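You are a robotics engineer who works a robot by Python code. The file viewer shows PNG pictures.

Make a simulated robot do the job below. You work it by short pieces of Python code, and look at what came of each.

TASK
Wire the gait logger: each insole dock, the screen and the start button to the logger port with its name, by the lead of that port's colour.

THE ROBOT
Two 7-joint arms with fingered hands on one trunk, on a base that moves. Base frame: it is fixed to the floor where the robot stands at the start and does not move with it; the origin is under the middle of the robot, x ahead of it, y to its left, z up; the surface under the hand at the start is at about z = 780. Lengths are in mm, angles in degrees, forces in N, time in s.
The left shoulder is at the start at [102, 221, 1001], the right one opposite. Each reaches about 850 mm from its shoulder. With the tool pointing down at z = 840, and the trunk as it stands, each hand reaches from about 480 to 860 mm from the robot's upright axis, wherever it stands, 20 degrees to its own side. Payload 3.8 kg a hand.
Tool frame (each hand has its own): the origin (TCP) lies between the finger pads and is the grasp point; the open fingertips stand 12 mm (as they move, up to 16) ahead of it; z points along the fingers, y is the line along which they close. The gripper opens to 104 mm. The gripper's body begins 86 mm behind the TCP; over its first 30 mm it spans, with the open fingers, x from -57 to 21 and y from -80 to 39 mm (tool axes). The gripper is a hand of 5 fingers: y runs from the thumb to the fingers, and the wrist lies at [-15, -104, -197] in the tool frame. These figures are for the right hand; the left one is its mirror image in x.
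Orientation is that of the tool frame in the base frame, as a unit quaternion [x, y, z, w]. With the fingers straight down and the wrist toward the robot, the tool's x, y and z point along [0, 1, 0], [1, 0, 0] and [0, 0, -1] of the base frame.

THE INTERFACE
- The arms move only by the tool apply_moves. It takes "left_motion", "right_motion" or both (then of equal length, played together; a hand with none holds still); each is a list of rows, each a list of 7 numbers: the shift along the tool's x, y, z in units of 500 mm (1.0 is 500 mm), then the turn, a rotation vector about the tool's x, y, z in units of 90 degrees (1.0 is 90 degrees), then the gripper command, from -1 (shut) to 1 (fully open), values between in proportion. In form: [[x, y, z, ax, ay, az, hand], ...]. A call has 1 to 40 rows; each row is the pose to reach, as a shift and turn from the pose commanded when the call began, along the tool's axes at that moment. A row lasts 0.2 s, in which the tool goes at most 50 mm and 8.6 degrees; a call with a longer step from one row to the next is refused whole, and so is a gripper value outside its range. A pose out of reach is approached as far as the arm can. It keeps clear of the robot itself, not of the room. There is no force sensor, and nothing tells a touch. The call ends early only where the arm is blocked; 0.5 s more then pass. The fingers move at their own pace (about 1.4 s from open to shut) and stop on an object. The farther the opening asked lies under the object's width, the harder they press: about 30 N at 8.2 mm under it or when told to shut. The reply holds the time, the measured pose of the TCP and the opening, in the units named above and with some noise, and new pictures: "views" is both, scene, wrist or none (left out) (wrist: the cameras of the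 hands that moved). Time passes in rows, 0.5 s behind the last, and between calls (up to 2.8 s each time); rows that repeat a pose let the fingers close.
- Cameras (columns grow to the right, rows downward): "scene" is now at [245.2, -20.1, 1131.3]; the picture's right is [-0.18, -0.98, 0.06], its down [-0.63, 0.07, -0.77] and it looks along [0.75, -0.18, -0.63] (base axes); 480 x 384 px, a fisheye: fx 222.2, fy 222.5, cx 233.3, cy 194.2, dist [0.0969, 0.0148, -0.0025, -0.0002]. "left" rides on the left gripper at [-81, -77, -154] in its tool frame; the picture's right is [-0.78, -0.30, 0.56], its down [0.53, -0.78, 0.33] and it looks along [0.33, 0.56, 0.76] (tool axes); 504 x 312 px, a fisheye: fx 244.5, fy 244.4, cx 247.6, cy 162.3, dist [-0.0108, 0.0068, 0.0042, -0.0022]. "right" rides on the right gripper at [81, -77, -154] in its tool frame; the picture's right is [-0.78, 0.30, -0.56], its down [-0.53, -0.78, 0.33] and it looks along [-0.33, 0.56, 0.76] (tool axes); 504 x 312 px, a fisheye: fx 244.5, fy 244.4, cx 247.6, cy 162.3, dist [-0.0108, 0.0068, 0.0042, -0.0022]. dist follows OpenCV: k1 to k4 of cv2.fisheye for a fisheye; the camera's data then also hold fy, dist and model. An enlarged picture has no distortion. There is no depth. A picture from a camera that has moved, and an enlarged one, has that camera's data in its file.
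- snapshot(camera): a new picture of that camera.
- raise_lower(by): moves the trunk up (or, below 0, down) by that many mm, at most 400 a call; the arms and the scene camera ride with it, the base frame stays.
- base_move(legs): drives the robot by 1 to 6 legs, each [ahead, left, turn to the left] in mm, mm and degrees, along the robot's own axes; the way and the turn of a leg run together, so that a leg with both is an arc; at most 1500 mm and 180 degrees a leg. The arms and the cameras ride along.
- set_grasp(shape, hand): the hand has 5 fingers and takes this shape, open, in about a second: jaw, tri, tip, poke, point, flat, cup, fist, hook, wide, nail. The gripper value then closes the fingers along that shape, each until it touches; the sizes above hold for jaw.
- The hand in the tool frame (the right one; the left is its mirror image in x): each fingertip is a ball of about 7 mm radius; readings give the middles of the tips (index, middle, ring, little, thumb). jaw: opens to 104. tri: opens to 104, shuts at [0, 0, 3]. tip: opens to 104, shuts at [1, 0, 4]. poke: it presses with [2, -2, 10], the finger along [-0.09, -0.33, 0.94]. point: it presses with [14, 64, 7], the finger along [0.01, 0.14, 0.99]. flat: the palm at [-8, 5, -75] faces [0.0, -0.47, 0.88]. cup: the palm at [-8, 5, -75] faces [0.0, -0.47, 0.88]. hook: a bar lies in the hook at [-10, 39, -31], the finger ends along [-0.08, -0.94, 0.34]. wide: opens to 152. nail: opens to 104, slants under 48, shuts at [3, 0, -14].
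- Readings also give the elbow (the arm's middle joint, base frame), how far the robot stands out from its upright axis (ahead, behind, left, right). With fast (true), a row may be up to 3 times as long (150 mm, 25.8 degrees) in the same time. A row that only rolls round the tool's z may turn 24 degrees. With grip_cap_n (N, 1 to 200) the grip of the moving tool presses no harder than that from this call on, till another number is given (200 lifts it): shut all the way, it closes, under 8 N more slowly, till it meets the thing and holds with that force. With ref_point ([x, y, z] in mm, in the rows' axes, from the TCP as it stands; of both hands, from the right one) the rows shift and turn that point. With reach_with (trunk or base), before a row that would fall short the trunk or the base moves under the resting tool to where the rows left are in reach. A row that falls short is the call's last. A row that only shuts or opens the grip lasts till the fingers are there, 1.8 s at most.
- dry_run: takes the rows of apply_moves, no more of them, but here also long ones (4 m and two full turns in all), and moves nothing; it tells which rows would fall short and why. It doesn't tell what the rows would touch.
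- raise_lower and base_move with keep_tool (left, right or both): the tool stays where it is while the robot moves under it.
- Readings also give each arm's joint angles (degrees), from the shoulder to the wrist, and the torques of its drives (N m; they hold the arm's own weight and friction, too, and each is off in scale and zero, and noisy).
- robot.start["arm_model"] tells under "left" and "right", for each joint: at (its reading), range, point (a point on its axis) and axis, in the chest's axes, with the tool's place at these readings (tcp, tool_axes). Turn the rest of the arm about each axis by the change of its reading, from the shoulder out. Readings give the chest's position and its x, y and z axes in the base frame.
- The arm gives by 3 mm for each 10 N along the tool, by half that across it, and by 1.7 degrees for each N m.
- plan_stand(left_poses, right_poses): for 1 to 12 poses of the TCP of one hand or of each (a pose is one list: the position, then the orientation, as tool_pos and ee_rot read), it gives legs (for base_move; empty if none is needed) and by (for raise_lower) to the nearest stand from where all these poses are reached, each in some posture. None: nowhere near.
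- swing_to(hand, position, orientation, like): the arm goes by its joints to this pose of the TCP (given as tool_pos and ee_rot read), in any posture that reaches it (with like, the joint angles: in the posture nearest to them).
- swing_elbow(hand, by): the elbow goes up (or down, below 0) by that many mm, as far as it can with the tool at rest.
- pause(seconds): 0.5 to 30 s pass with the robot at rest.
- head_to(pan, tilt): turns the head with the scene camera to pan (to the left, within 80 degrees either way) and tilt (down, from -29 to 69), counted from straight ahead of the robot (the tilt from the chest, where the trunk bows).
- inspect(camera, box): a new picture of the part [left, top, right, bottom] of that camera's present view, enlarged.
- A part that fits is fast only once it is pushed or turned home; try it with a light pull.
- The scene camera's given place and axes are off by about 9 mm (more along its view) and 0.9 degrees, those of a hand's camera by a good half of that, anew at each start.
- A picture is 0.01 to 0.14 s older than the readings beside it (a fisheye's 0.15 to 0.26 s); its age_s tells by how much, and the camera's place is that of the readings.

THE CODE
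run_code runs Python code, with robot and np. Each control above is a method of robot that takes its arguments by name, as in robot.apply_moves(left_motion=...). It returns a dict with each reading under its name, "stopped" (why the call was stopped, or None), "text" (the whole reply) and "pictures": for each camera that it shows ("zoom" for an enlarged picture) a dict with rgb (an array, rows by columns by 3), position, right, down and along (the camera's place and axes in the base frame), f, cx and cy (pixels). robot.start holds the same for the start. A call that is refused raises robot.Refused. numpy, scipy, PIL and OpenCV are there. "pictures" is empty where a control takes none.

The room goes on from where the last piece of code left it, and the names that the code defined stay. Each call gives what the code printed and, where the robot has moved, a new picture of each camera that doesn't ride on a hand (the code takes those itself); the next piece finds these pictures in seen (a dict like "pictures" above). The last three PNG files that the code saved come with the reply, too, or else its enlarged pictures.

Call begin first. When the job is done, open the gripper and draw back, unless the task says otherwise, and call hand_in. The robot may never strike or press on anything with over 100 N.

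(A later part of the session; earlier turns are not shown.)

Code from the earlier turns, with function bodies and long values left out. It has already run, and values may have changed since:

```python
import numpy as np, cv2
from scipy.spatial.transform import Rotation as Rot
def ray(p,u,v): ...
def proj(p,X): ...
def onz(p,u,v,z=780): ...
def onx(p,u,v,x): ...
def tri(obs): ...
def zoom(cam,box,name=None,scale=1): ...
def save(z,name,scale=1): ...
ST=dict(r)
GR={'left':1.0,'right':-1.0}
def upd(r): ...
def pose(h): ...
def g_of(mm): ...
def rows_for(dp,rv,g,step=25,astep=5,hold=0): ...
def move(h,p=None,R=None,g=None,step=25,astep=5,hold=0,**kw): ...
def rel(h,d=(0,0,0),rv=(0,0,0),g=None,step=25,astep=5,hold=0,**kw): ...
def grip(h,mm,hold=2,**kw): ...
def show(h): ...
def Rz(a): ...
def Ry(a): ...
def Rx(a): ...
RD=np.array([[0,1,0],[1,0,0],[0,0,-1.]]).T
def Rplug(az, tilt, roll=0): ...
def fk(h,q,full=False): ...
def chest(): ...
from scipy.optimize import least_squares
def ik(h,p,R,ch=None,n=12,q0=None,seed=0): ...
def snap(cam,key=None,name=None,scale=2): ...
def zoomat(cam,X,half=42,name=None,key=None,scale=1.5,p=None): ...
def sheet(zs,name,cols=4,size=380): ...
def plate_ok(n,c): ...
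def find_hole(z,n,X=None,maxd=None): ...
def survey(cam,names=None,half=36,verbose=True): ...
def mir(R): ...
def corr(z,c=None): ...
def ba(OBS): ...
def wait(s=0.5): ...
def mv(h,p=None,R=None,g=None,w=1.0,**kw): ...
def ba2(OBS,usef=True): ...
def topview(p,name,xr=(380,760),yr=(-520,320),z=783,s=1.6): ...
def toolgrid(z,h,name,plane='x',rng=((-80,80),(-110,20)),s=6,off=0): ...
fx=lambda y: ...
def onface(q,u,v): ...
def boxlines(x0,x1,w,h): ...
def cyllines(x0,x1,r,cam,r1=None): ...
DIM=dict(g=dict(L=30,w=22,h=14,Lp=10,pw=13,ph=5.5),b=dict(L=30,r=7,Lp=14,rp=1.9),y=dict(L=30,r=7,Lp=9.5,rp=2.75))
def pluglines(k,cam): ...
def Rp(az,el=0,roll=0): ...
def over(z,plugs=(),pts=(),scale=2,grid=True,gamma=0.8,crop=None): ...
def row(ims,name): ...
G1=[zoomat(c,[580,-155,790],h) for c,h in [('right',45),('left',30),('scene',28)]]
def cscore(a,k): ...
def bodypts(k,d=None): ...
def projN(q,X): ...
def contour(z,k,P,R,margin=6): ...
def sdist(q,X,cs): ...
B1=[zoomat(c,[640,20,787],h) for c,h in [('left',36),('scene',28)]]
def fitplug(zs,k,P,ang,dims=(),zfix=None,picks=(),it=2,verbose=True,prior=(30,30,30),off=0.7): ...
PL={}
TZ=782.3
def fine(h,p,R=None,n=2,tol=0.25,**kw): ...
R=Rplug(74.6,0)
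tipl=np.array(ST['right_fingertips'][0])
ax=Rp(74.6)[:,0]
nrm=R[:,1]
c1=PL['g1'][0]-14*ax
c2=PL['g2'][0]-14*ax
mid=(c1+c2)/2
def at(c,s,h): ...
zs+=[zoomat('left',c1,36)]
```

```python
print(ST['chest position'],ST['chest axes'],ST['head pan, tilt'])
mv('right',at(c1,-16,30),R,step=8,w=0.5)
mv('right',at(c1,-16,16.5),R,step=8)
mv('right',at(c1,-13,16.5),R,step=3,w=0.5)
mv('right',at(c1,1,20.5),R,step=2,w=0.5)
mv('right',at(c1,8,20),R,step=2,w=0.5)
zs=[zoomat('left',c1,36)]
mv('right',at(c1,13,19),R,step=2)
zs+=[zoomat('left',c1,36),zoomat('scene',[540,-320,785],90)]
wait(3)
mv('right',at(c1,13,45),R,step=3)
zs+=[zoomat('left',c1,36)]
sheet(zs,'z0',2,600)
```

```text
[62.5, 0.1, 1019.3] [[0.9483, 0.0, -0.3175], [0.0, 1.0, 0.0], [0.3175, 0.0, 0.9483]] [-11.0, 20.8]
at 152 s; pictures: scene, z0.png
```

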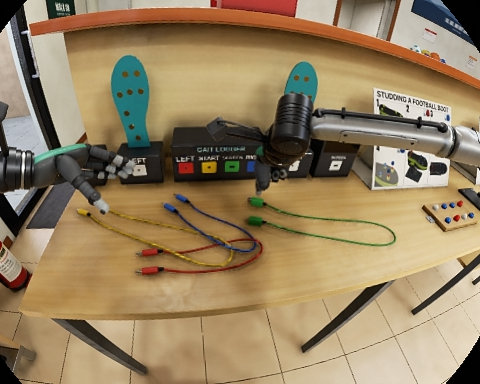

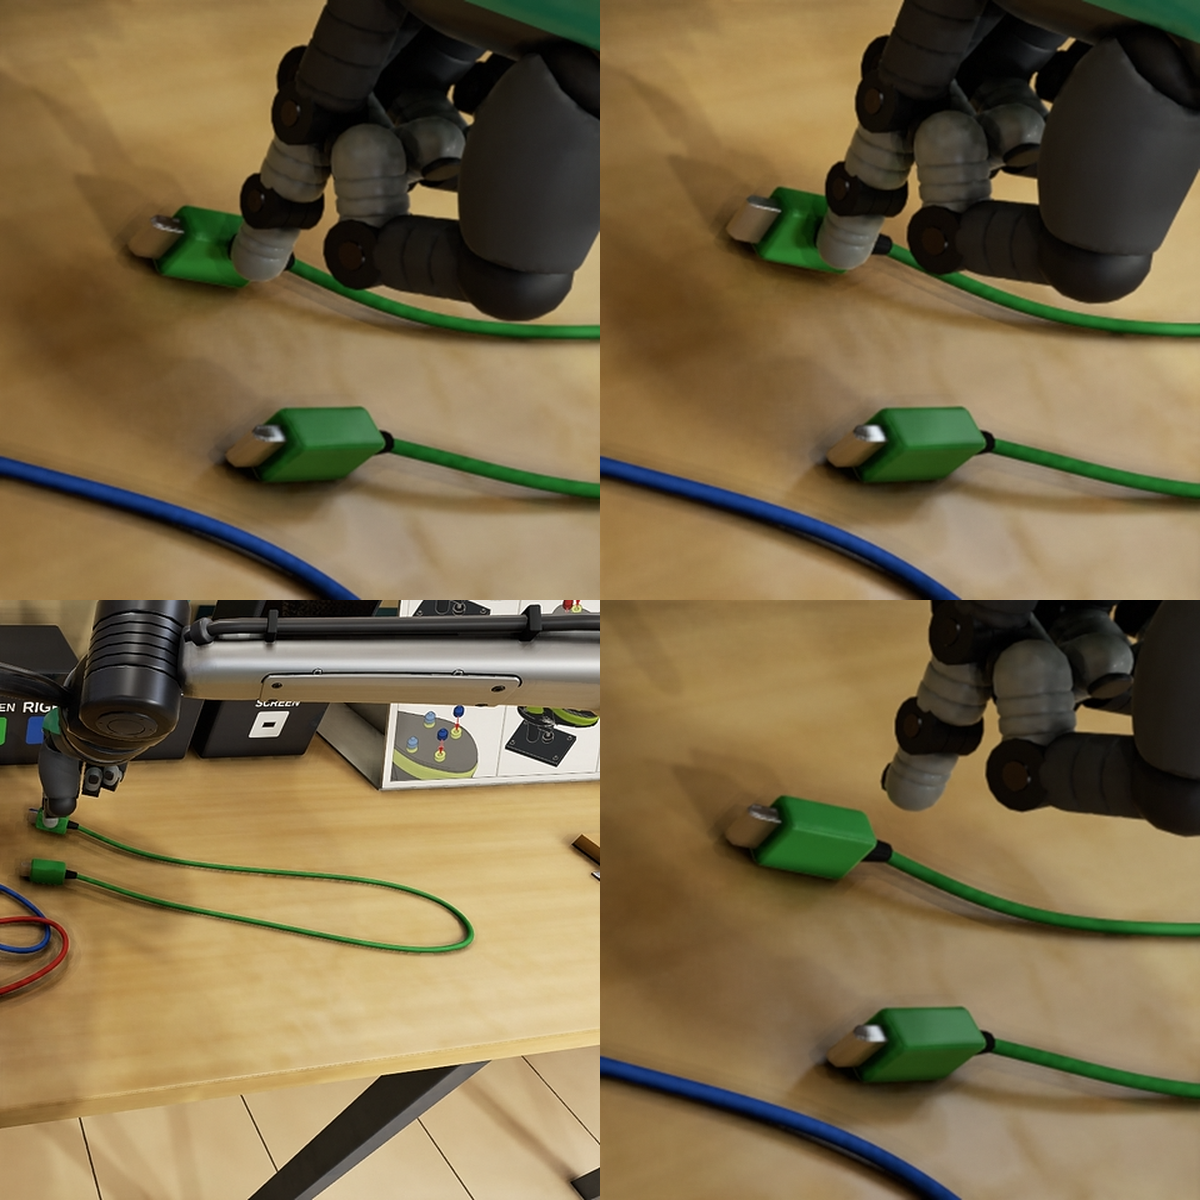

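```python
mv('right',[600,-260,880],RD)
def look(cams,X,h=None):
    H=h or {}
    out=[]
    for c in cams:
        p=snap(c);d=np.linalg.norm(np.array(X)-p['position'])
        half=max(40 if c=='scene' else 42,p['f']*H.get(c,36)/d) if False else max(24,p['f']*H.get(c,36)/d)
        out.append(zoomat(c,X,half,p=p))
    return out
def chk(zs,k,Pa,name='z0',scale=1.2,pts=()):
    row([over(z,[(k,Pa[0],Rp(*Pa[1]))],scale=scale,grid=False,pts=pts) for z in zs],name)
zs=look(['right','left','scene'],[610,-160,791])
PL['g1']=fitplug(zs,'g',[617,-152,791],[62,0,90],it=3)
chk(zs,'g',PL['g1'],scale=1)
def dry(h,poses):
    p0,R0=pose(h);rows=[]
    for p,R in poses:
        rows.append([float(x) for x in list(R0.T@(np.array(p)-p0)/500)+list(Rot.from_matrix(R0.T@R).as_rotvec()/(np.pi/2))+[GR[h]]])
    r=robot.dry_run(**{h+'_motion':rows});print(r['text'].split('clock')[0][:900]);return r
az=PL['g1'][1][0]
r=dry('left',[([610,-150,860],Rplug(az,-30)),([610,-150,795],Rplug(az,-30)),([600,-120,950],Rplug(80,-30)),([600,-120,980],Rplug(80,-30,-45)),([600,-120,980],Rplug(80,-30,-90))])
print(Rplug(80,-30,-90))
print(r.keys())
```

```text
g P [ 622.96 -153.81  787.68] ang [63.19 -0.05 89.82] {} off [ 0.    1.06 -0.74 -1.09  0.02  0.4 ] [(211, 0.05), (146, 0.06), (152, 0.07)]
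every row is in reach
left fingertips at the last pose, as now bent (base frame): [[599.0, -126.0, 1037.0], [610.0, -113.0, 1038.0], [618.0, -98.0, 1039.0], [613.0, -74.0, 1036.0], [602.0, -121.0, 920.0]]
[[ 0.64  0.    0.77]
 [ 0.77 -0.   -0.64]
 [-0.    1.   -0.  ]]
dict_keys(['stopped', 'text', 'every row is in reach', 'left fingertips at the last pose, as now bent (base frame)', 'pictures'])
at 154 s; pictures: scene, z0.png
```

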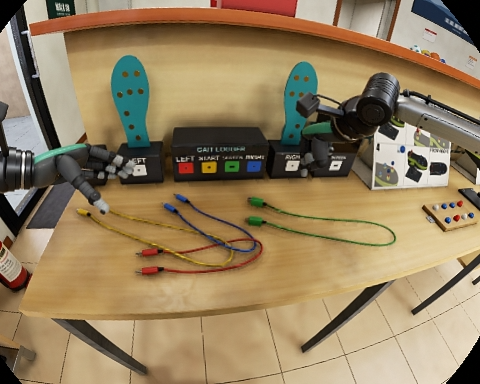

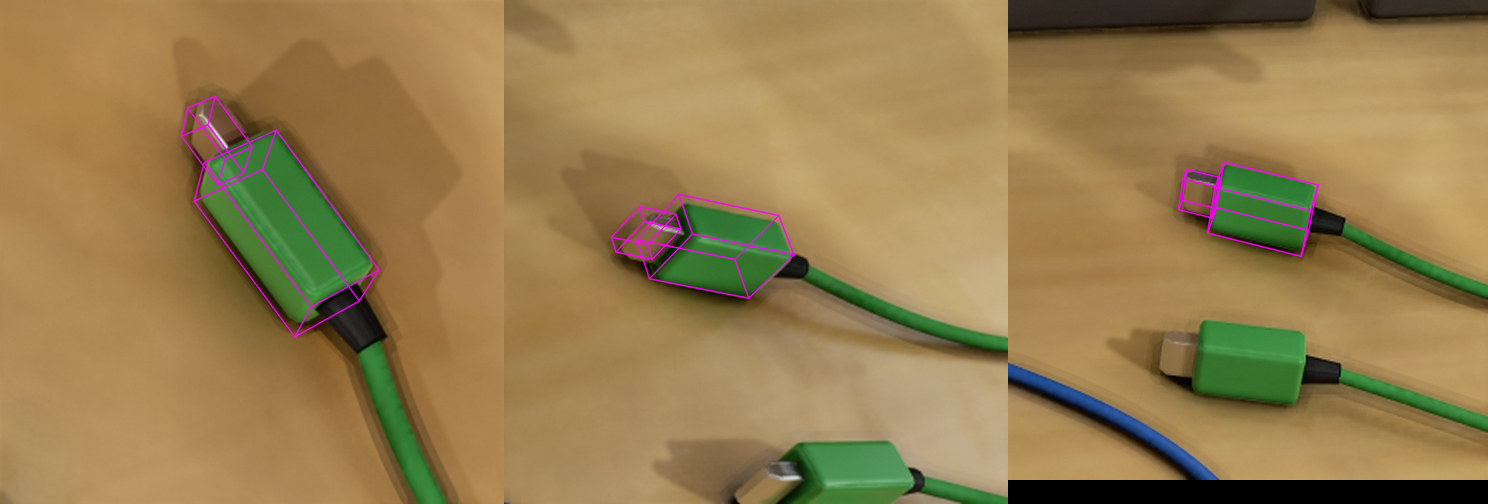

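```python
PL['g1']=fitplug(zs,'g',*PL['g1'],zfix=791.2)
mv('right',[580,-380,900],RD,w=0)
upd(robot.set_grasp(shape='tri',hand='right'));GR['right']=g_of(36);grip('right',36)
upd(robot.set_grasp(shape='tip',hand='left'));GR['left']=g_of(30);grip('left',30)
P,a=PL['g1'];ax=Rp(a[0])[:,0];RL=Rplug(a[0],-28)
mv('left',[590,-60,900],Rplug(75,-35),w=0)
tl=np.array([0,0,3.7])
tgt=P-5.5*ax;tgt[2]=791.5
mv('left',tgt+[0,0,30]-RL@tl,RL);print(fine('left',tgt+[0,0,22]-RL@tl,RL));show('left');print(ST['left_fingertips'])
zs=look(['left','right','scene'],tgt+[0,0,8])
PL['g1']=fitplug(zs,'g',*PL['g1'],zfix=791.2,off=[0.05,1.5,1.5])
def tips(h): p,R=pose(h); return p+np.array(ST[h+'_fingertips'])@R.T
chk(zs,'g',PL['g1'],scale=1,pts=tips('left')[[0,4]])
```

```text
g P [ 621.71 -153.01  790.94] ang [63.4   0.2  88.61] {} off [-1.1   0.38  1.35 -1.92 -0.01 -1.15] [(211, 0.06), (146, 0.07), (152, 0.05)]
[ 1.77  0.98 -0.17]
left [ 621.8 -155.4  816.6] x [ 0.39  0.79 -0.47] y [ 0.89 -0.45 -0.01] z [-0.21 -0.42 -0.88] open 28.3 q [107.0, 13.1, -91.4, 74.3, 86.0, -43.3, 45.6] elb [389.9, 253.9, 996.9]
[[-1.2, 21.8, 4.1], [9.1, -3.8, -46.6], [24.9, -6.9, -54.2], [37.5, -8.3, -61.7], [0.1, -22.7, 2.9]]
g P [ 620.44 -154.26  791.06] ang [63.24 -0.09 88.95] {} off [-0.   -0.   -0.54 -0.39  1.39 -0.43] [(211, 0.1), (188, 0.1), (117, 0.08)]
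at 169 s; pictures: scene, z0.png
```

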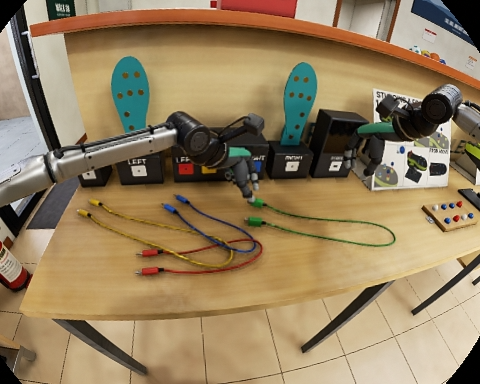

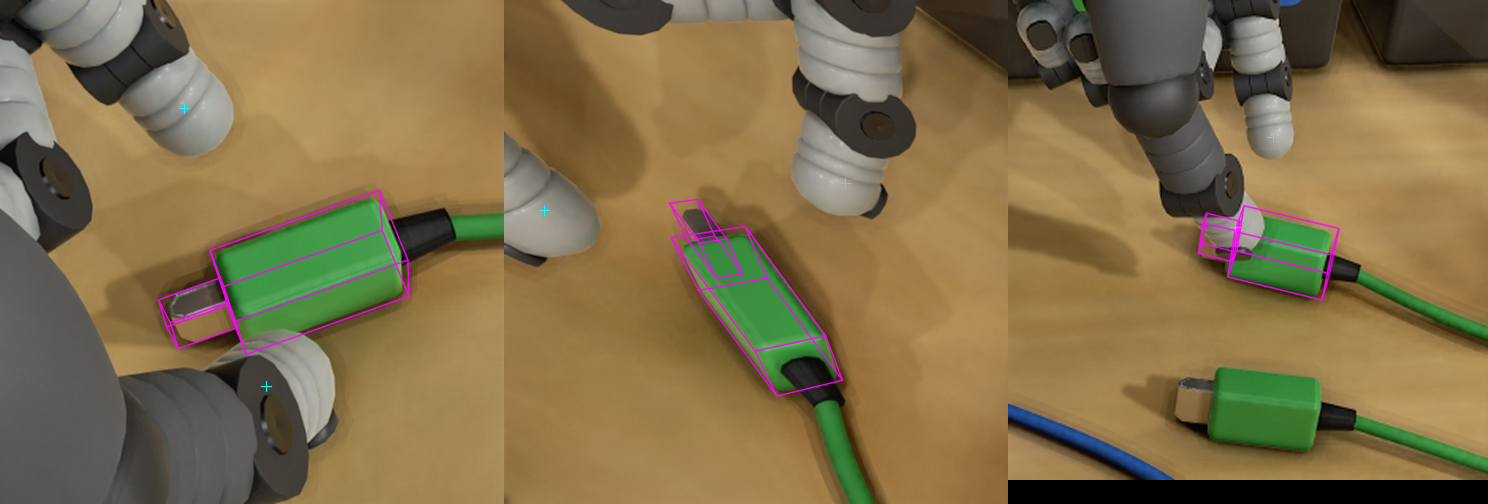

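```python
P,a=PL['g1'];ax=Rp(a[0])[:,0];RL=Rplug(a[0],-28)
tgt=P-6*ax;tgt[2]=791.5
T=tgt-RL@tl
for dz in [15,15,15,8,8,8]:
    p0=pose('left')[0]
    move('left',T+[0,0,dz],RL,step=4);p1=pose('left')[0];wait(0.5);p2=pose('left')[0];wait(1);p3,R3=pose('left')
    print('cmd',T+[0,0,dz]-p0,'got',p1-p0,p2-p0,p3-p0,'err',p3-T-[0,0,dz],np.degrees(Rot.from_matrix(R3@RL.T).as_rotvec()),ST['chest position'])
```

```text
cmd [-3.28 -2.66 -6.83] got [-4.9 -2.1 -6.5] [-4.8 -2.  -6.3] [-4.8 -2.  -6.2] err [-1.52  0.66  0.63] [-0.28 -0.36 -0.26] [62.5, 0.6, 1018.7]
cmd [ 1.52 -0.66 -0.63] got [ 2.  -1.4  0.1] [ 1.6 -1.5 -0.1] [ 1.5 -1.5 -0.1] err [-0.02 -0.84  0.53] [0.39 0.15 0.34] [62.5, 0.6, 1018.7]
cmd [ 0.02  0.84 -0.53] got [ 1.4  1.6 -0.8] [ 1.5  1.7 -0.7] [ 1.5  1.7 -0.7] err [ 1.48  0.86 -0.17] [-0.26 -0.18 -0.24] [62.5, 0.6, 1018.7]
cmd [-1.48 -0.86 -6.83] got [-2.  -0.5 -6. ] [-2.  -0.5 -6. ] [-1.9 -0.4 -5.9] err [-0.42  0.46  0.93] [-0.26 -0.18 -0.24] [62.5, 0.6, 1018.7]
cmd [ 0.42 -0.46 -0.93] got [-0.7 -1.2 -1.4] [-0.7 -0.7 -1.4] [-1.5 -1.1 -2. ] err [-1.92 -0.64 -1.07] [0.48 0.21 0.31] [62.5, 0.6, 1018.7]
cmd [1.92 0.64 1.07] got [ 2.6 -0.2  0.4] [ 2.5 -0.3  0.4] [ 2.5 -0.3  0.4] err [ 0.58 -0.94 -0.67] [-0.12  0.29 -0.26] [62.5, 0.6, 1018.7]
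at 182 s; pictures: scene
```

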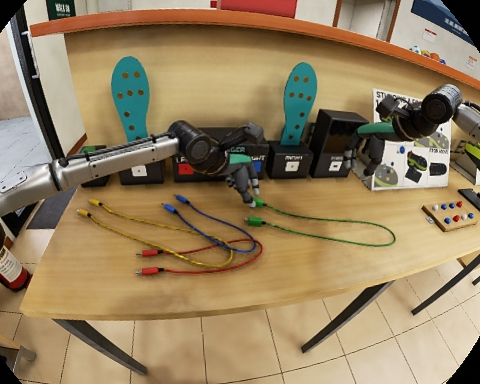

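```python
for dz in [8,8,8,8,4,4,4,4]:
    p0=pose('left')[0];d=0.7*(T+[0,0,dz]-p0) if abs(T[2]+dz-p0[2])<2 else T+[0,0,dz]-p0
    rel('left',d,step=4);p1=pose('left')[0];wait(0.5);p2=pose('left')[0];wait(1);p3,R3=pose('left')
    print('cmd',d,'got',p1-p0,p2-p0,p3-p0,'err',p3-T-[0,0,dz],np.degrees(Rot.from_matrix(R3@RL.T).as_rotvec()))
```

```text
cmd [-0.4   0.66  0.47] got [-0.6  1.2  1.1] [-0.6  1.2  1.1] [-0.7  1.2  1.1] err [-0.12  0.26  0.43] [-0.12  0.29 -0.26]
cmd [ 0.09 -0.18 -0.3 ] got [ 0.3 -0.1 -0.5] [ 0.3 -0.2 -0.5] [ 0.3 -0.1 -0.5] err [ 0.18  0.16 -0.07] [-0.12  0.29 -0.26]
cmd [-0.12 -0.11  0.05] got [0.1 0.  0. ] [0.1 0.  0. ] [0. 0. 0.] err [ 0.18  0.16 -0.07] [-0.12  0.29 -0.26]
cmd [-0.12 -0.11  0.05] got [0. 0. 0.] [0.1 0.  0. ] [0. 0. 0.] err [ 0.18  0.16 -0.07] [-0.12  0.29 -0.26]
cmd [-0.18 -0.16 -3.93] got [ 0.9 -0.5 -3.8] [ 0.9 -0.5 -3.6] [ 0.9 -0.5 -3.6] err [ 1.08 -0.34  0.33] [-0.12  0.29 -0.26]
cmd [-0.75  0.24 -0.23] got [ 0.  -0.1  0. ] [ 0.  -0.1  0. ] [0. 0. 0.] err [ 1.08 -0.34  0.33] [-0.12  0.29 -0.26]
cmd [-0.75  0.24 -0.23] got [-3.6  0.6 -0.4] [-3.5  0.7 -0.3] [-3.5  0.6 -0.4] err [-2.42  0.26 -0.07] [-0.12  0.29 -0.26]
cmd [ 1.7  -0.18  0.05] got [ 2.9 -0.6 -1. ] [ 2.4 -0.9 -0.6] [ 2.4 -0.9 -0.7] err [-0.02 -0.64 -0.77] [-0.12  0.29 -0.26]
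at 198 s; pictures: scene
```

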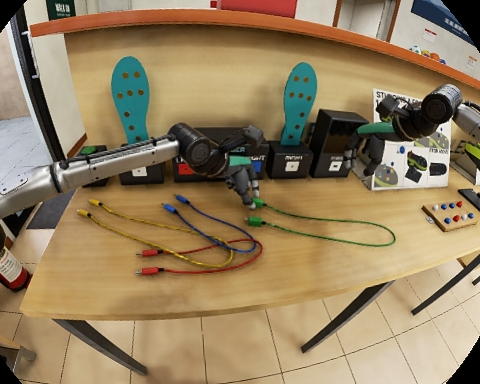

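```python
def settle(h,p,tol=0.5,n=5,gain=0.7,verbose=False):
    for i in range(n):
        e=np.array(p)-pose(h)[0]
        if np.linalg.norm(e)<tol: break
        rel(h,e*(gain if np.linalg.norm(e)<2.5 else 1),step=5);wait(0.5)
        if verbose: print('  cmd',e,'err',pose(h)[0]-p)
    return pose(h)[0]-p
print(settle('left',T,0.8))
grip('left',16,hold=1); grip('left',0,hold=3,grip_cap_n=20); wait(0.5)
print(ST['left_opening'],ST['left_fingertips'])
z1=look(['left'],tgt)
rel('left',[0,0,40],step=6);wait(1)
print(ST['left_opening'],ST['left_fingertips'])
zs=look(['left','right','scene'],tgt+[0,0,40]-8*ax)
Pa=fitplug(zs,'g',P+[0,0,40],a,off=[0.05,1,1])
chk(z1+zs[:2],'g',Pa,scale=1,pts=tips('left')[[0,4]])
```

```text
[ 1.98  0.36 -0.67]
8.8 [[-2.1, 9.1, 4.0], [8.5, -2.9, -58.7], [24.5, -5.5, -64.8], [37.5, -6.2, -69.5], [-0.3, -10.9, 1.7]]
8.6 [[-2.0, 7.3, 3.3], [8.5, -2.9, -58.7], [25.3, -5.2, -65.7], [37.5, -6.2, -69.5], [-0.9, -9.6, 1.9]]
g P [ 619.13 -153.35  828.11] ang [60.24 -0.42 92.27] {} off [-0.01  0.01  2.15  0.7   1.19  0.58] [(170, 0.1), (136, 0.16), (108, 0.09)]
at 209 s; pictures: scene, z0.png
```

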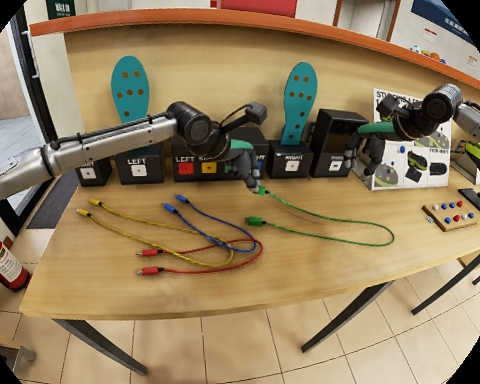

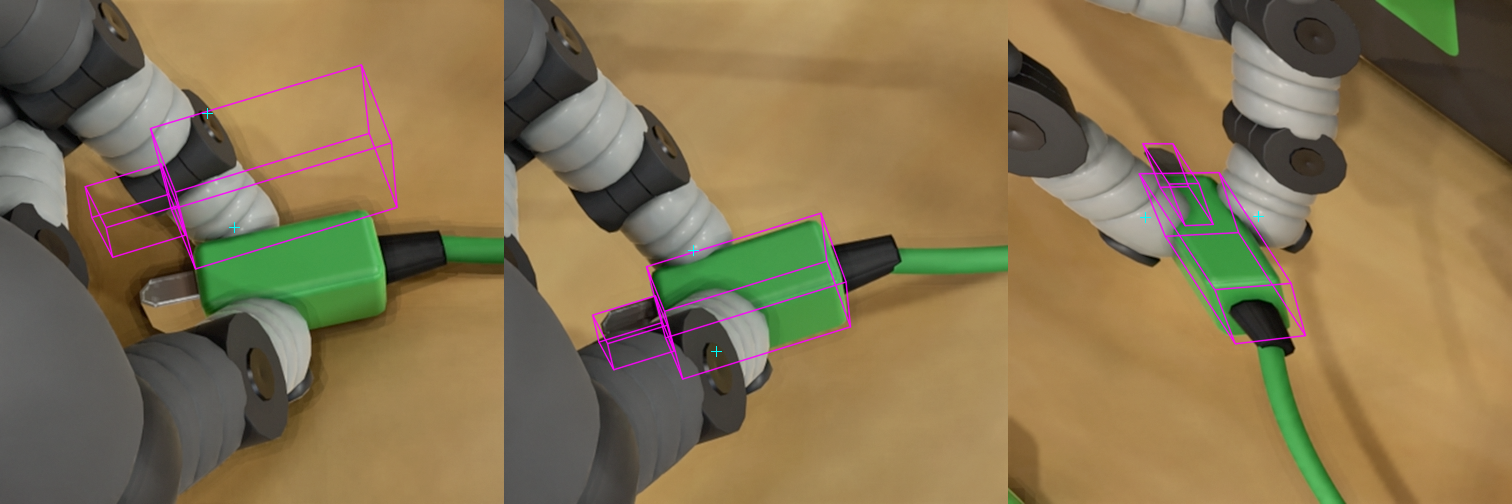

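```python
def inhand(h,Pa):
    p,R=pose(h); return R.T@(Pa[0]-p),R.T@Rp(*Pa[1])
def angs(R):
    e=Rot.from_matrix(R).as_euler('ZYX',degrees=True); return np.array([e[0],-e[1],e[2]])
def predict(h,H):
    p,R=pose(h); return p+R@H[0],angs(R@H[1])
def toolfor(H,P,Rw):
    R=Rw@H[1].T; return np.array(P)-R@H[0],R
H=inhand('left',Pa);print(H[0])
wait(3)
zs=look(['left','right','scene'],tgt+[0,0,40]-8*ax)
Pa=fitplug(zs,'g',*Pa,off=[0.05,1,1]);H=inhand('left',Pa);print(H[0],ST['left_opening'],ST['left_fingertips'])
r=dry('left',[toolfor(H,[590,-150,900],Rp(70,0,90)),toolfor(H,[590,-130,960],Rp(80,0,45)),toolfor(H,[590,-130,980],Rp(80,0,0))])
Rr=Rplug(80,17)
r=dry('right',[([585,-200,1020],Rr),([587,-147,984],Rr)])
```

```text
[ 6.91 -0.91  3.31]
g P [ 621.27 -152.68  824.83] ang [53.65  0.17 89.78] {} off [-0.01  0.    1.98  1.04  1.18  1.18] [(163, 0.07), (124, 0.09), (102, 0.08)]
[9.85 0.48 5.46] 8.1 [[-2.0, 7.3, 3.3], [8.5, -2.9, -58.7], [25.3, -5.2, -65.7], [37.5, -6.2, -69.5], [0.7, -9.4, 1.6]]
every row is in reach
left fingertips at the last pose, as now bent (base frame): [[581.0, -136.0, 989.0], [539.0, -92.0, 972.0], [543.0, -75.0, 967.0], [547.0, -64.0, 964.0], [580.0, -139.0, 971.0]]
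every row is in reach
right fingertips at the last pose, as now bent (base frame): [[614.0, -142.0, 982.0], [611.0, -159.0, 977.0], [574.0, -185.0, 1029.0], [571.0, -197.0, 1033.0], [562.0, -142.0, 981.0]]
at 216 s; pictures: scene, 456_zoom.png, 458_zoom.png, 460_zoom.png
```

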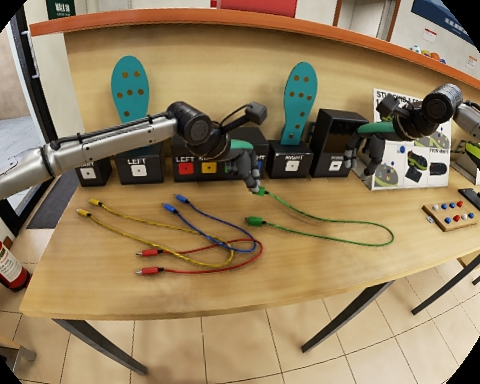

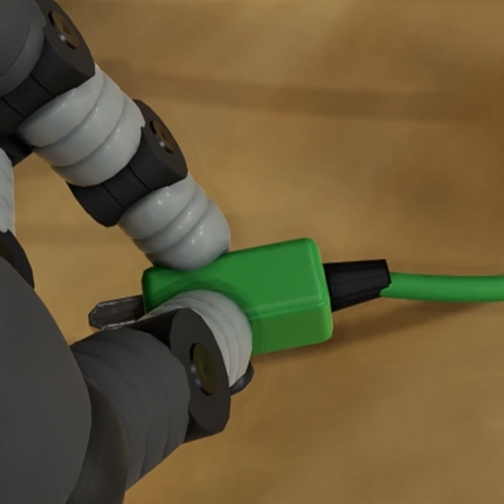

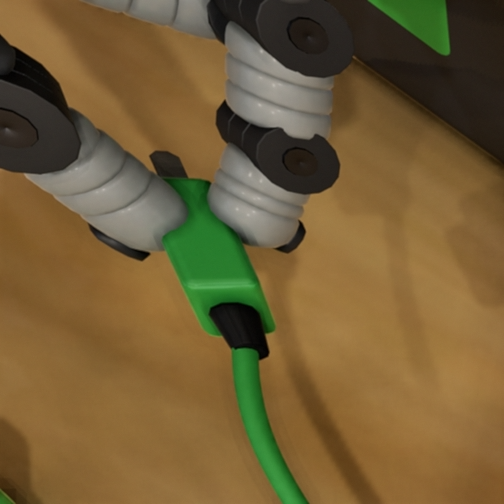

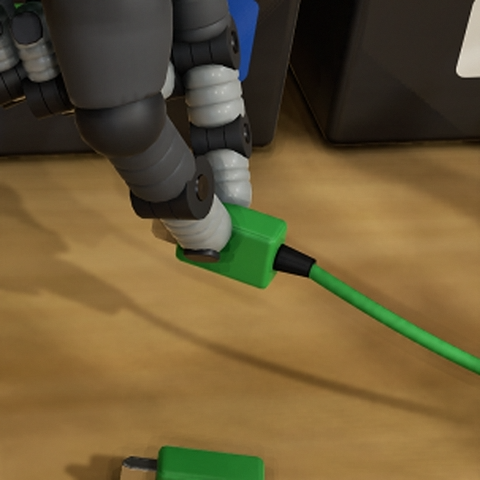

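```python
rel('left',[0,0,-26],step=9,grip_cap_n=5);wait(0.5)
Pa=predict('left',H)
for i in range(3):
    zs=look(['left','right','scene'],Pa[0]-14*ax)
    Pa=fitplug(zs,'g',*Pa,off=[0.05,1,1]);H=inhand('left',Pa);print(ST['clock'],H[0],ST['left_opening'],ST['left_fingertips'])
    if i<2: wait(3)
chk(zs,'g',Pa,scale=1,pts=tips('left')[[0,4]])
```

```text
g P [ 618.01 -152.24  797.95] ang [61.58 -0.5  93.38] {} off [-0.01 -0.    0.78  1.71  1.05  1.96] [(140, 0.21), (138, 0.09), (107, 0.09)]
220.8 [ 9.09 -2.93  5.97] 9.7 [[-1.0, 8.5, 3.0], [8.4, -2.7, -58.2], [25.2, -5.3, -64.8], [37.5, -6.2, -69.5], [-0.7, -10.9, 1.6]]
g P [ 618.11 -152.1   798.25] ang [61.4  -0.49 93.34] {} off [-0.01 -0.    0.99  1.64  0.93  1.95] [(142, 0.17), (137, 0.1), (108, 0.08)]
223.8 [ 9.14 -2.91  5.71] 8.8 [[-1.0, 8.5, 3.0], [8.4, -2.7, -58.2], [25.2, -5.3, -64.8], [37.5, -6.2, -69.5], [-0.7, -10.9, 1.6]]
g P [ 618.5  -152.2   797.69] ang [61.01  0.05 91.21] {} off [-0.01 -0.    1.03  1.72  0.91  2.08] [(141, 0.16), (138, 0.1), (104, 0.07)]
226.8 [ 9.49 -2.51  6.17] 6.8 [[-1.0, 8.5, 3.0], [8.4, -2.7, -58.2], [25.2, -5.3, -64.8], [37.5, -6.2, -69.5], [-0.7, -11.0, 2.7]]
at 227 s; pictures: scene, z0.png
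```

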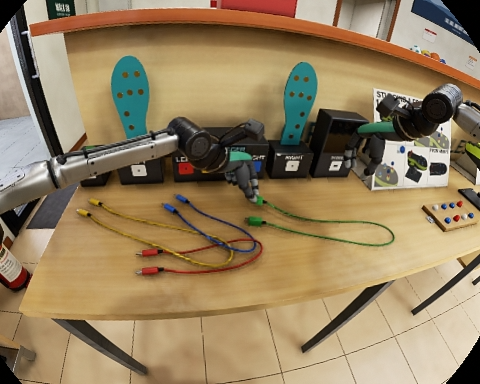

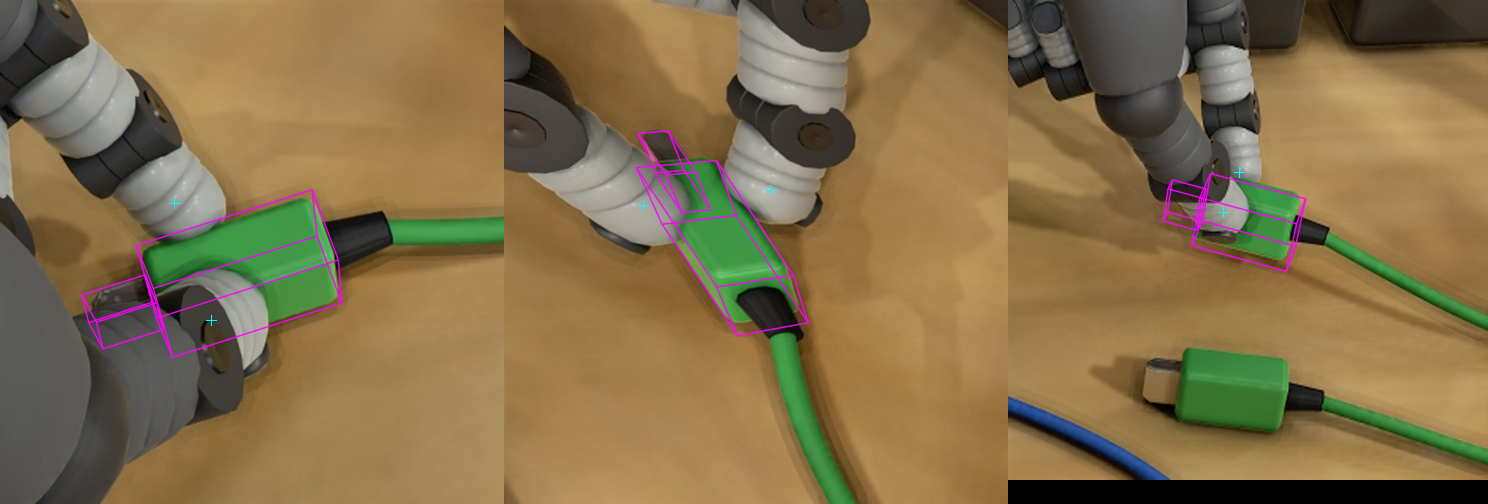

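```python
rel('left',[0,0,791.2-Pa[0][2]],step=3);wait(0.5)
grip('left',28);wait(0.5)
zs=look(['left','right','scene'],tgt-8*ax)
P,a=fitplug(zs,'g',[618.5,-152.2,791.2],Pa[1],off=[0.05,1,1],zfix=791.2)
ax=Rp(a[0])[:,0];tgt=P-5.5*ax;tgt[2]=790.3
RL=pose('left')[1];T=tgt-RL@tl
print(settle('left',T,1.0,n=3))
grip('left',16,hold=1,grip_cap_n=6); grip('left',0,hold=3); wait(0.5)
print(ST['left_opening'],ST['left_fingertips'])
rel('left',[0,0,25],step=6);wait(1)
Pa=(P+[0,0,25],a)
for i in range(2):
    zs=look(['left','right','scene'],Pa[0]-14*ax)
    Pa=fitplug(zs,'g',*Pa,off=[0.05,1,1]);H=inhand('left',Pa);print(ST['clock'],H[0],ST['left_opening'],ST['left_fingertips'])
    if i<1: wait(4)
chk(zs,'g',Pa,scale=1,pts=tips('left')[[0,4]])
```

```text
g P [ 619.05 -150.6   790.99] ang [60.11 -0.15 89.04] {} off [-0.   -0.01 -1.9  -1.01  0.64 -0.1 ] [(225, 0.1), (202, 0.1), (101, 0.08)]
[-0.01 -0.48 -0.36]
11.5 [[-0.6, 12.6, 2.6], [7.3, -2.8, -59.3], [25.2, -4.1, -66.0], [37.1, -5.1, -70.9], [0.2, -9.4, 3.2]]
g P [ 621.64 -150.15  812.11] ang [58.76  1.57 90.83] {} off [-0.01 -0.    0.97  1.03 -0.05  1.91] [(180, 0.15), (121, 0.19), (112, 0.07)]
239.4 [8.77 2.94 3.1 ] 11.5 [[-0.6, 12.6, 2.6], [7.3, -2.8, -59.3], [25.2, -4.1, -66.0], [37.1, -5.1, -70.9], [0.2, -9.4, 3.2]]
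g P [ 621.56 -150.08  812.13] ang [59.15  1.75 90.79] {} off [-0.01 -0.    1.1   1.09 -0.05  1.93] [(184, 0.13), (125, 0.18), (112, 0.08)]
243.4 [8.7  2.88 3.11] 11.5 [[-0.6, 12.6, 2.6], [7.3, -2.8, -59.3], [25.2, -4.1, -66.0], [37.1, -5.1, -70.9], [0.2, -9.4, 3.2]]
at 243 s; pictures: scene, z0.png
```

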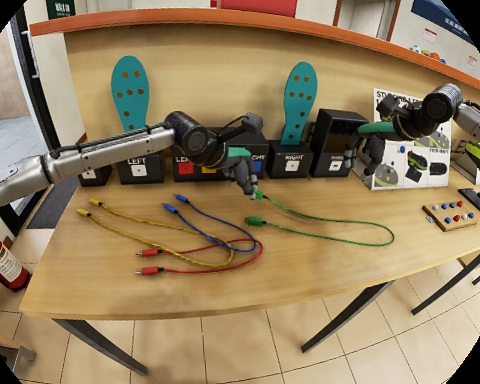

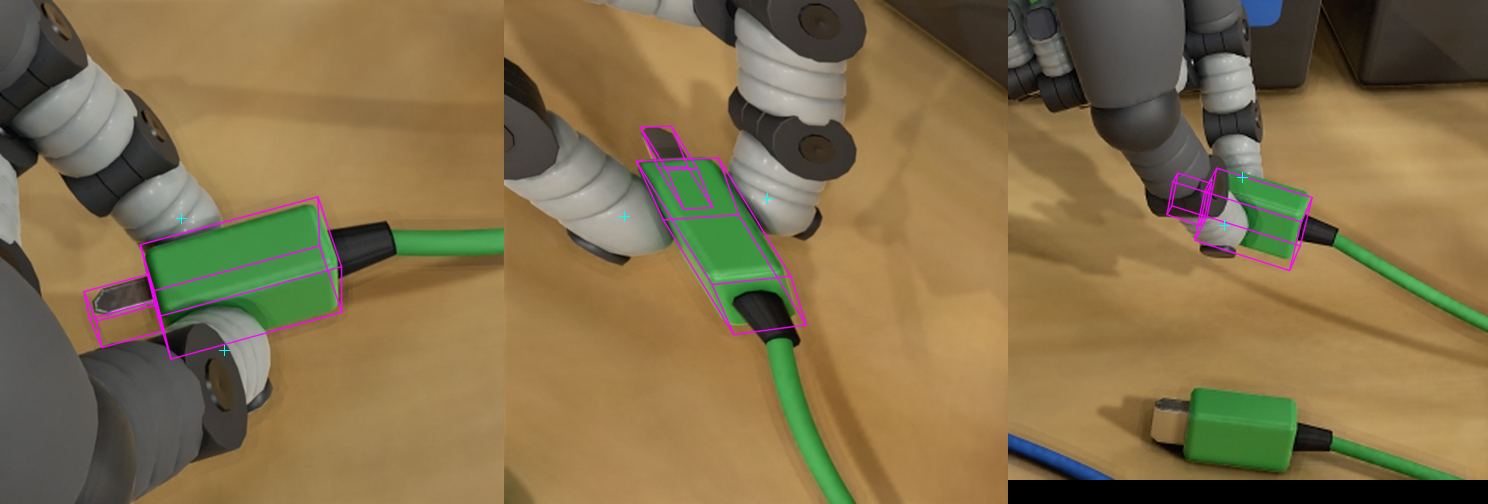

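```python
mv('left',*toolfor(H,[595,-140,890],Rp(70,0,90)),step=12,w=0)
mv('left',*toolfor(H,[585,-130,950],Rp(80,0,20)),step=8,astep=4);show('left')
Pa=predict('left',H);Rw=Rp(*Pa[1])
def right_grasp_pose(Pa,back,tilt,up=0):
    Rw=Rp(*Pa[1]);R=Rw@Ry(-tilt)@np.diag([1.,-1,-1])
    return Pa[0]+Rw@np.array([-back,0,up])-R@np.array([0,0,3.5]),R
p,R=right_grasp_pose(Pa,60,17,50)
mv('right',p,R,step=15);show('right')
zs=look(['left','right','scene'],Pa[0]-14*Rw[:,0])
Pa=fitplug(zs,'g',*Pa,off=[1,.05,1]);H=inhand('left',Pa);print(ST['clock'],H[0],ST['left_opening'],ST['left_fingertips'])
chk(zs,'g',Pa,scale=1,pts=tips('left')[[0,4]])
```

```text
left [ 578.3 -134.7  951.6] x [ 0.6   0.77 -0.23] y [0.34 0.01 0.94] z [ 0.72 -0.64 -0.26] open 10.5 q [93.8, 26.7, -94.0, 113.1, -44.0, -59.4, 122.9] elb [366.3, 324.1, 936.3]
right [ 595.1 -193.6 1003.1] x [0.27 0.93 0.26] y [ 0.92 -0.17 -0.34] z [-0.27  0.33 -0.9 ] open 34.2 q [-35.4, 131.1, 75.5, 85.9, 108.2, -82.6, 54.8] elb [279.1, -423.2, 1118.4]
g P [ 582.04 -131.02  951.38] ang [82.41  1.47 18.38] {} off [-0.22 -0.58 -0.    0.    0.35  0.56] [(163, 0.09), (146, 2.11), (118, 0.07)]
254.6 [5.5  1.82 0.73] 11.3 [[-0.8, 13.3, 3.9], [7.9, -2.7, -59.6], [25.2, -4.1, -66.0], [37.1, -5.1, -70.9], [-0.1, -10.2, 2.1]]
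at 255 s; pictures: scene, z0.png
```

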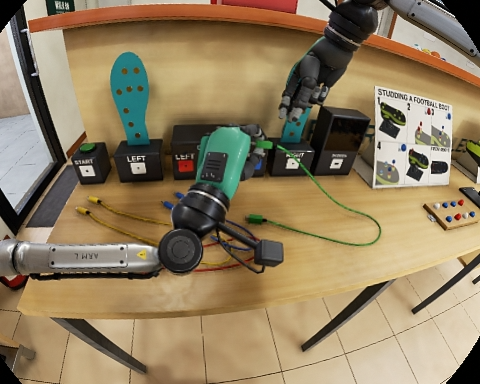

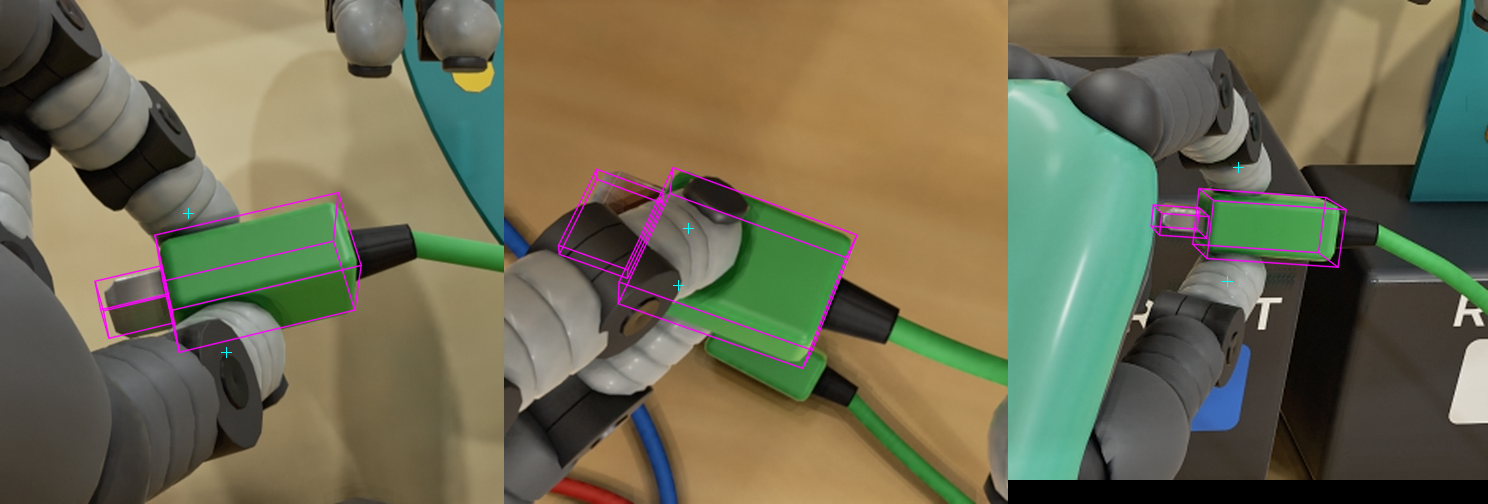

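```python
mv('right',*right_grasp_pose(Pa,32,17,14),step=8)
p,R=right_grasp_pose(Pa,22,17,0);mv('right',p,R,step=4)
zs=look(['left','right','scene'],Pa[0]-14*Rw[:,0])
Pa=fitplug(zs,'g',*Pa,off=[1,.05,1]);H=inhand('left',Pa)
def tips_in_plug(h,Pa): return (tips(h)-Pa[0])@Rp(*Pa[1])
print(tips_in_plug('right',Pa)[[0,1,4]],tips_in_plug('left',Pa)[[0,4]])
chk(zs,'g',Pa,scale=1,pts=tips('right')[[0,1,4]])
```

```text
g P [ 583.09 -130.87  949.92] ang [82.98  1.74 18.04] {} off [-0.36  0.84  0.    0.   -0.46  1.49] [(134, 0.11), (164, 0.18), (75, 0.16)]
[[-13.89 -21.77   0.56]
 [-30.54 -21.36  -4.48]
 [-22.47  28.64  -0.81]] [[ -7.6    1.95  12.41]
 [ -6.99   2.22 -10.71]]
at 260 s; pictures: scene, z0.png
```

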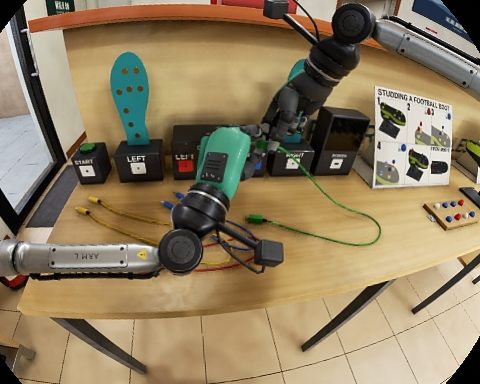

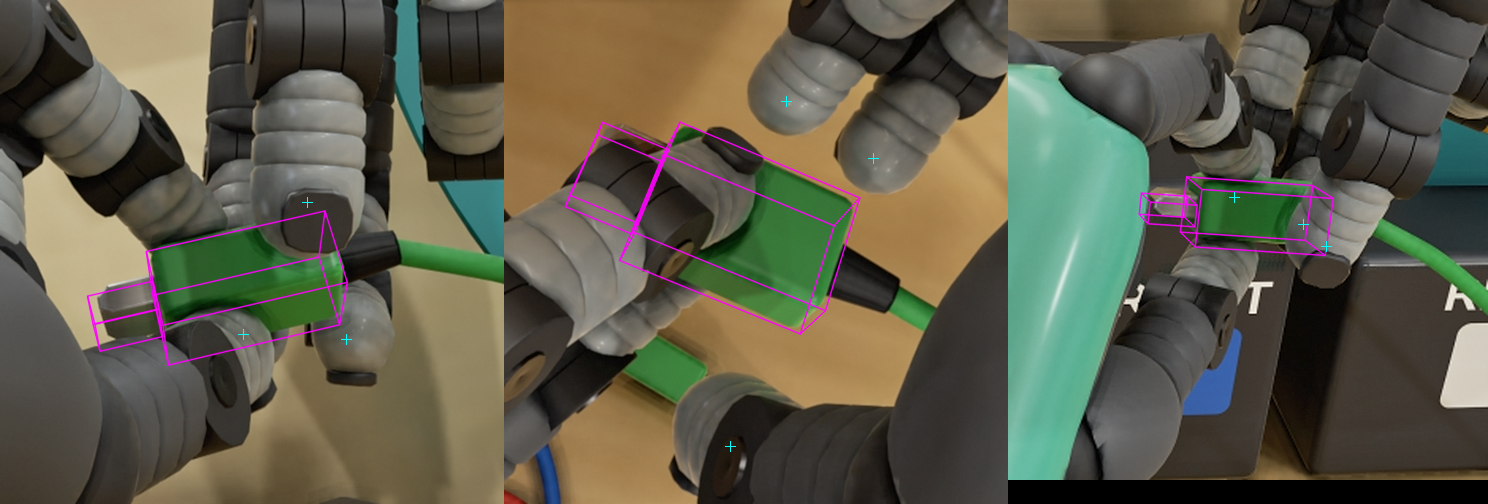

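```python
Rw=Rp(*Pa[1])
print(settle('right',pose('right')[0]+Rw@np.array([6,-3.3,0.5]),0.7,n=4,verbose=True))
grip('right',26);wait(0.5)
zs=look(['left','right','scene'],Pa[0]-14*Rw[:,0])
Pa=fitplug(zs,'g',*Pa,off=[1,.05,1]);H=inhand('left',Pa)
print(tips_in_plug('right',Pa)[[0,1,4]],tips_in_plug('left',Pa)[[0,4]])
chk(zs,'g',Pa,scale=1,pts=tips('right')[[0,1,4]])
```

```text
cmd [ 4.    5.57 -0.36] err [ 0.8  -0.47 -0.04]
  cmd [-0.8   0.47  0.04] err [ 0.8  -0.37 -0.04]
  cmd [-0.8   0.37  0.04] err [ 0.2  -0.27  0.56]
[ 0.2  -0.27  0.56]
g P [ 583.35 -130.51  951.19] ang [82.37  3.94 14.51] {} off [-0.8   0.01 -0.    0.01 -0.38 -0.02] [(143, 0.17), (174, 0.09), (56, 0.24)]
[[ -8.29 -20.69  -0.1 ]
 [-24.55 -20.78  -4.75]
 [-16.15  20.53   1.03]] [[ -6.97   1.02  12.08]
 [ -8.17   3.16 -10.14]]
at 265 s; pictures: scene, z0.png
```

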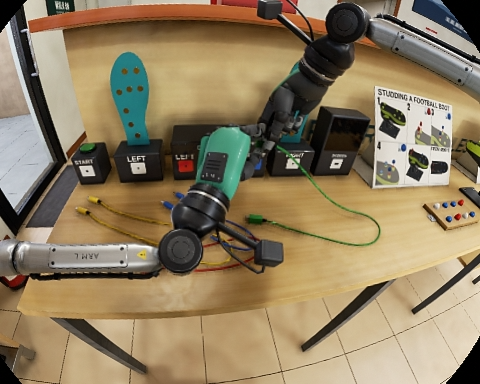

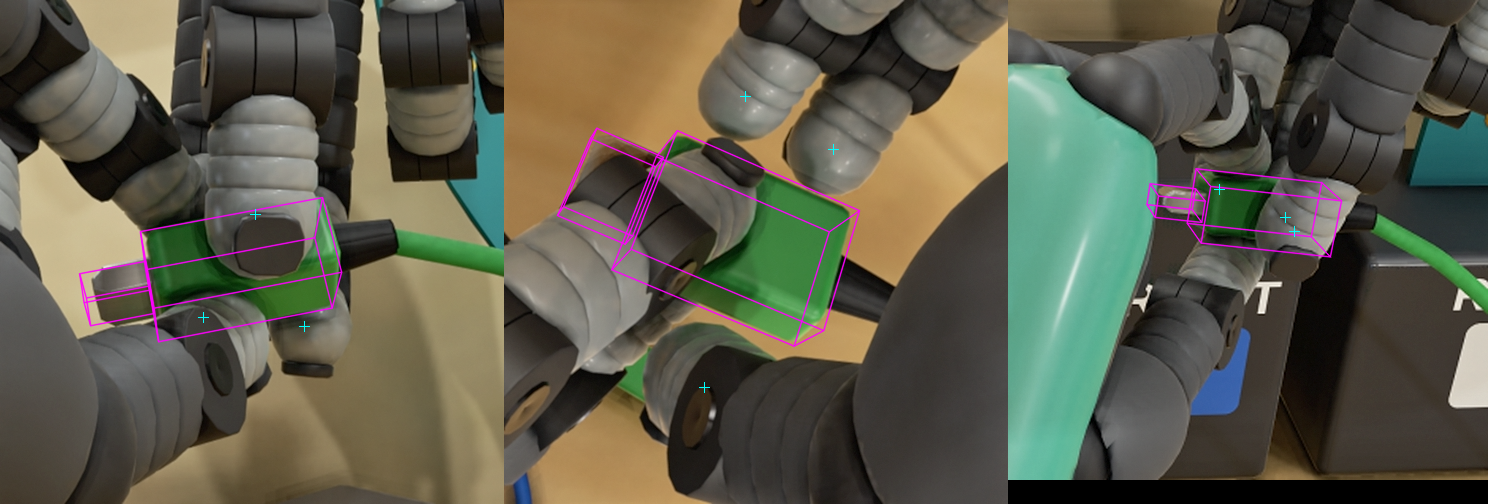

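```python
grip('right',0,hold=4,grip_cap_n=8);wait(0.5);print(ST['right_opening'],ST['right_fingertips'])
grip('left',24,hold=2);wait(0.3)
Rw=Rp(*Pa[1]);pL,RL=pose('left')
rel('left',Rw[:,0]*25-RL[:,2]*15,step=5)
rel('left',Rw[:,0]*50-RL[:,2]*10,step=15);wait(1)
for i in range(2):
    zs=look(['left','right','scene'],Pa[0]-10*Rw[:,0])
    Pa=fitplug(zs,'g',*Pa,off=[1,.05,1]);HR=inhand('right',Pa);print(ST['clock'],HR[0],angs(HR[1]@np.diag([1.,-1,-1])),ST['right_opening'])
    print(tips_in_plug('right',Pa)[[0,1,4]])
    if i<1: wait(3)
chk(zs,'g',Pa,scale=1,pts=tips('right')[[0,1,4]])
```

```text
14.0 [[8.5, 14.0, 3.8], [-8.1, 14.7, 3.7], [-25.7, -5.0, -65.3], [-37.7, -5.6, -70.1], [-0.5, -14.7, 3.2]]
Traceback (most recent call last):
  File "code33", line 3, in <module>
    grip('left',24,hold=2);wait(0.3)
                           ~~~~^^^^^
  File "code10", line 2, in wait
    def wait(s=0.5): return upd(robot.pause(seconds=s))
                                ~~~~~~~~~~~^^^^^^^^^^^
Refused: 0.3 is not a number from 0.5 to 30
at 269 s; pictures: scene
```

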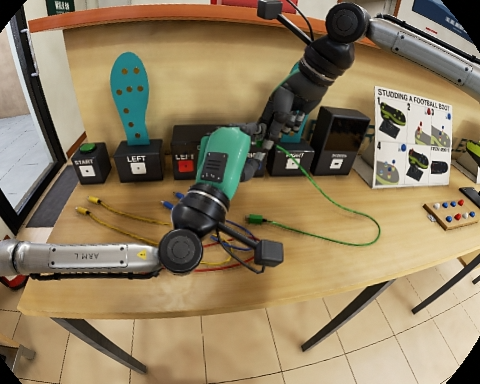

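```python
Rw=Rp(*Pa[1]);pL,RL=pose('left')
rel('left',Rw[:,0]*25-RL[:,2]*15,step=5)
rel('left',Rw[:,0]*50-RL[:,2]*10,step=15);wait(1)
for i in range(2):
    zs=look(['left','right','scene'],Pa[0]-10*Rw[:,0])
    Pa=fitplug(zs,'g',*Pa,off=[1,.05,1]);HR=inhand('right',Pa);print(ST['clock'],HR[0],angs(HR[1]@np.diag([1.,-1,-1])),ST['right_opening'])
    print(tips_in_plug('right',Pa)[[0,1,4]])
    if i<1: wait(3)
chk(zs,'g',Pa,scale=1,pts=tips('right')[[0,1,4]])
```

```text
g P [ 584.31 -130.64  951.37] ang [84.03  5.65 20.03] {} off [-1.61  0.38  0.    0.01 -0.48  0.69] [(145, 0.13), (191, 0.17), (90, 0.12)]
273.5 [16.54  0.29  6.34] [-2.9  13.41  2.64] 13.0
[[ -8.38 -12.48   1.29]
 [-25.49 -12.41  -3.72]
 [-15.29  15.62  -1.55]]
g P [ 584.14 -130.53  951.13] ang [84.04  4.24 19.28] {} off [-1.67  0.46  0.    0.01 -0.44  0.77] [(144, 0.12), (209, 0.18), (81, 0.13)]
276.5 [16.54  0.18  6.64] [-2.47 14.76  1.79] 13.0
[[ -8.38 -12.66   1.22]
 [-24.99 -13.56  -3.43]
 [-15.46  15.42  -1.41]]
at 277 s; pictures: scene, z0.png
```

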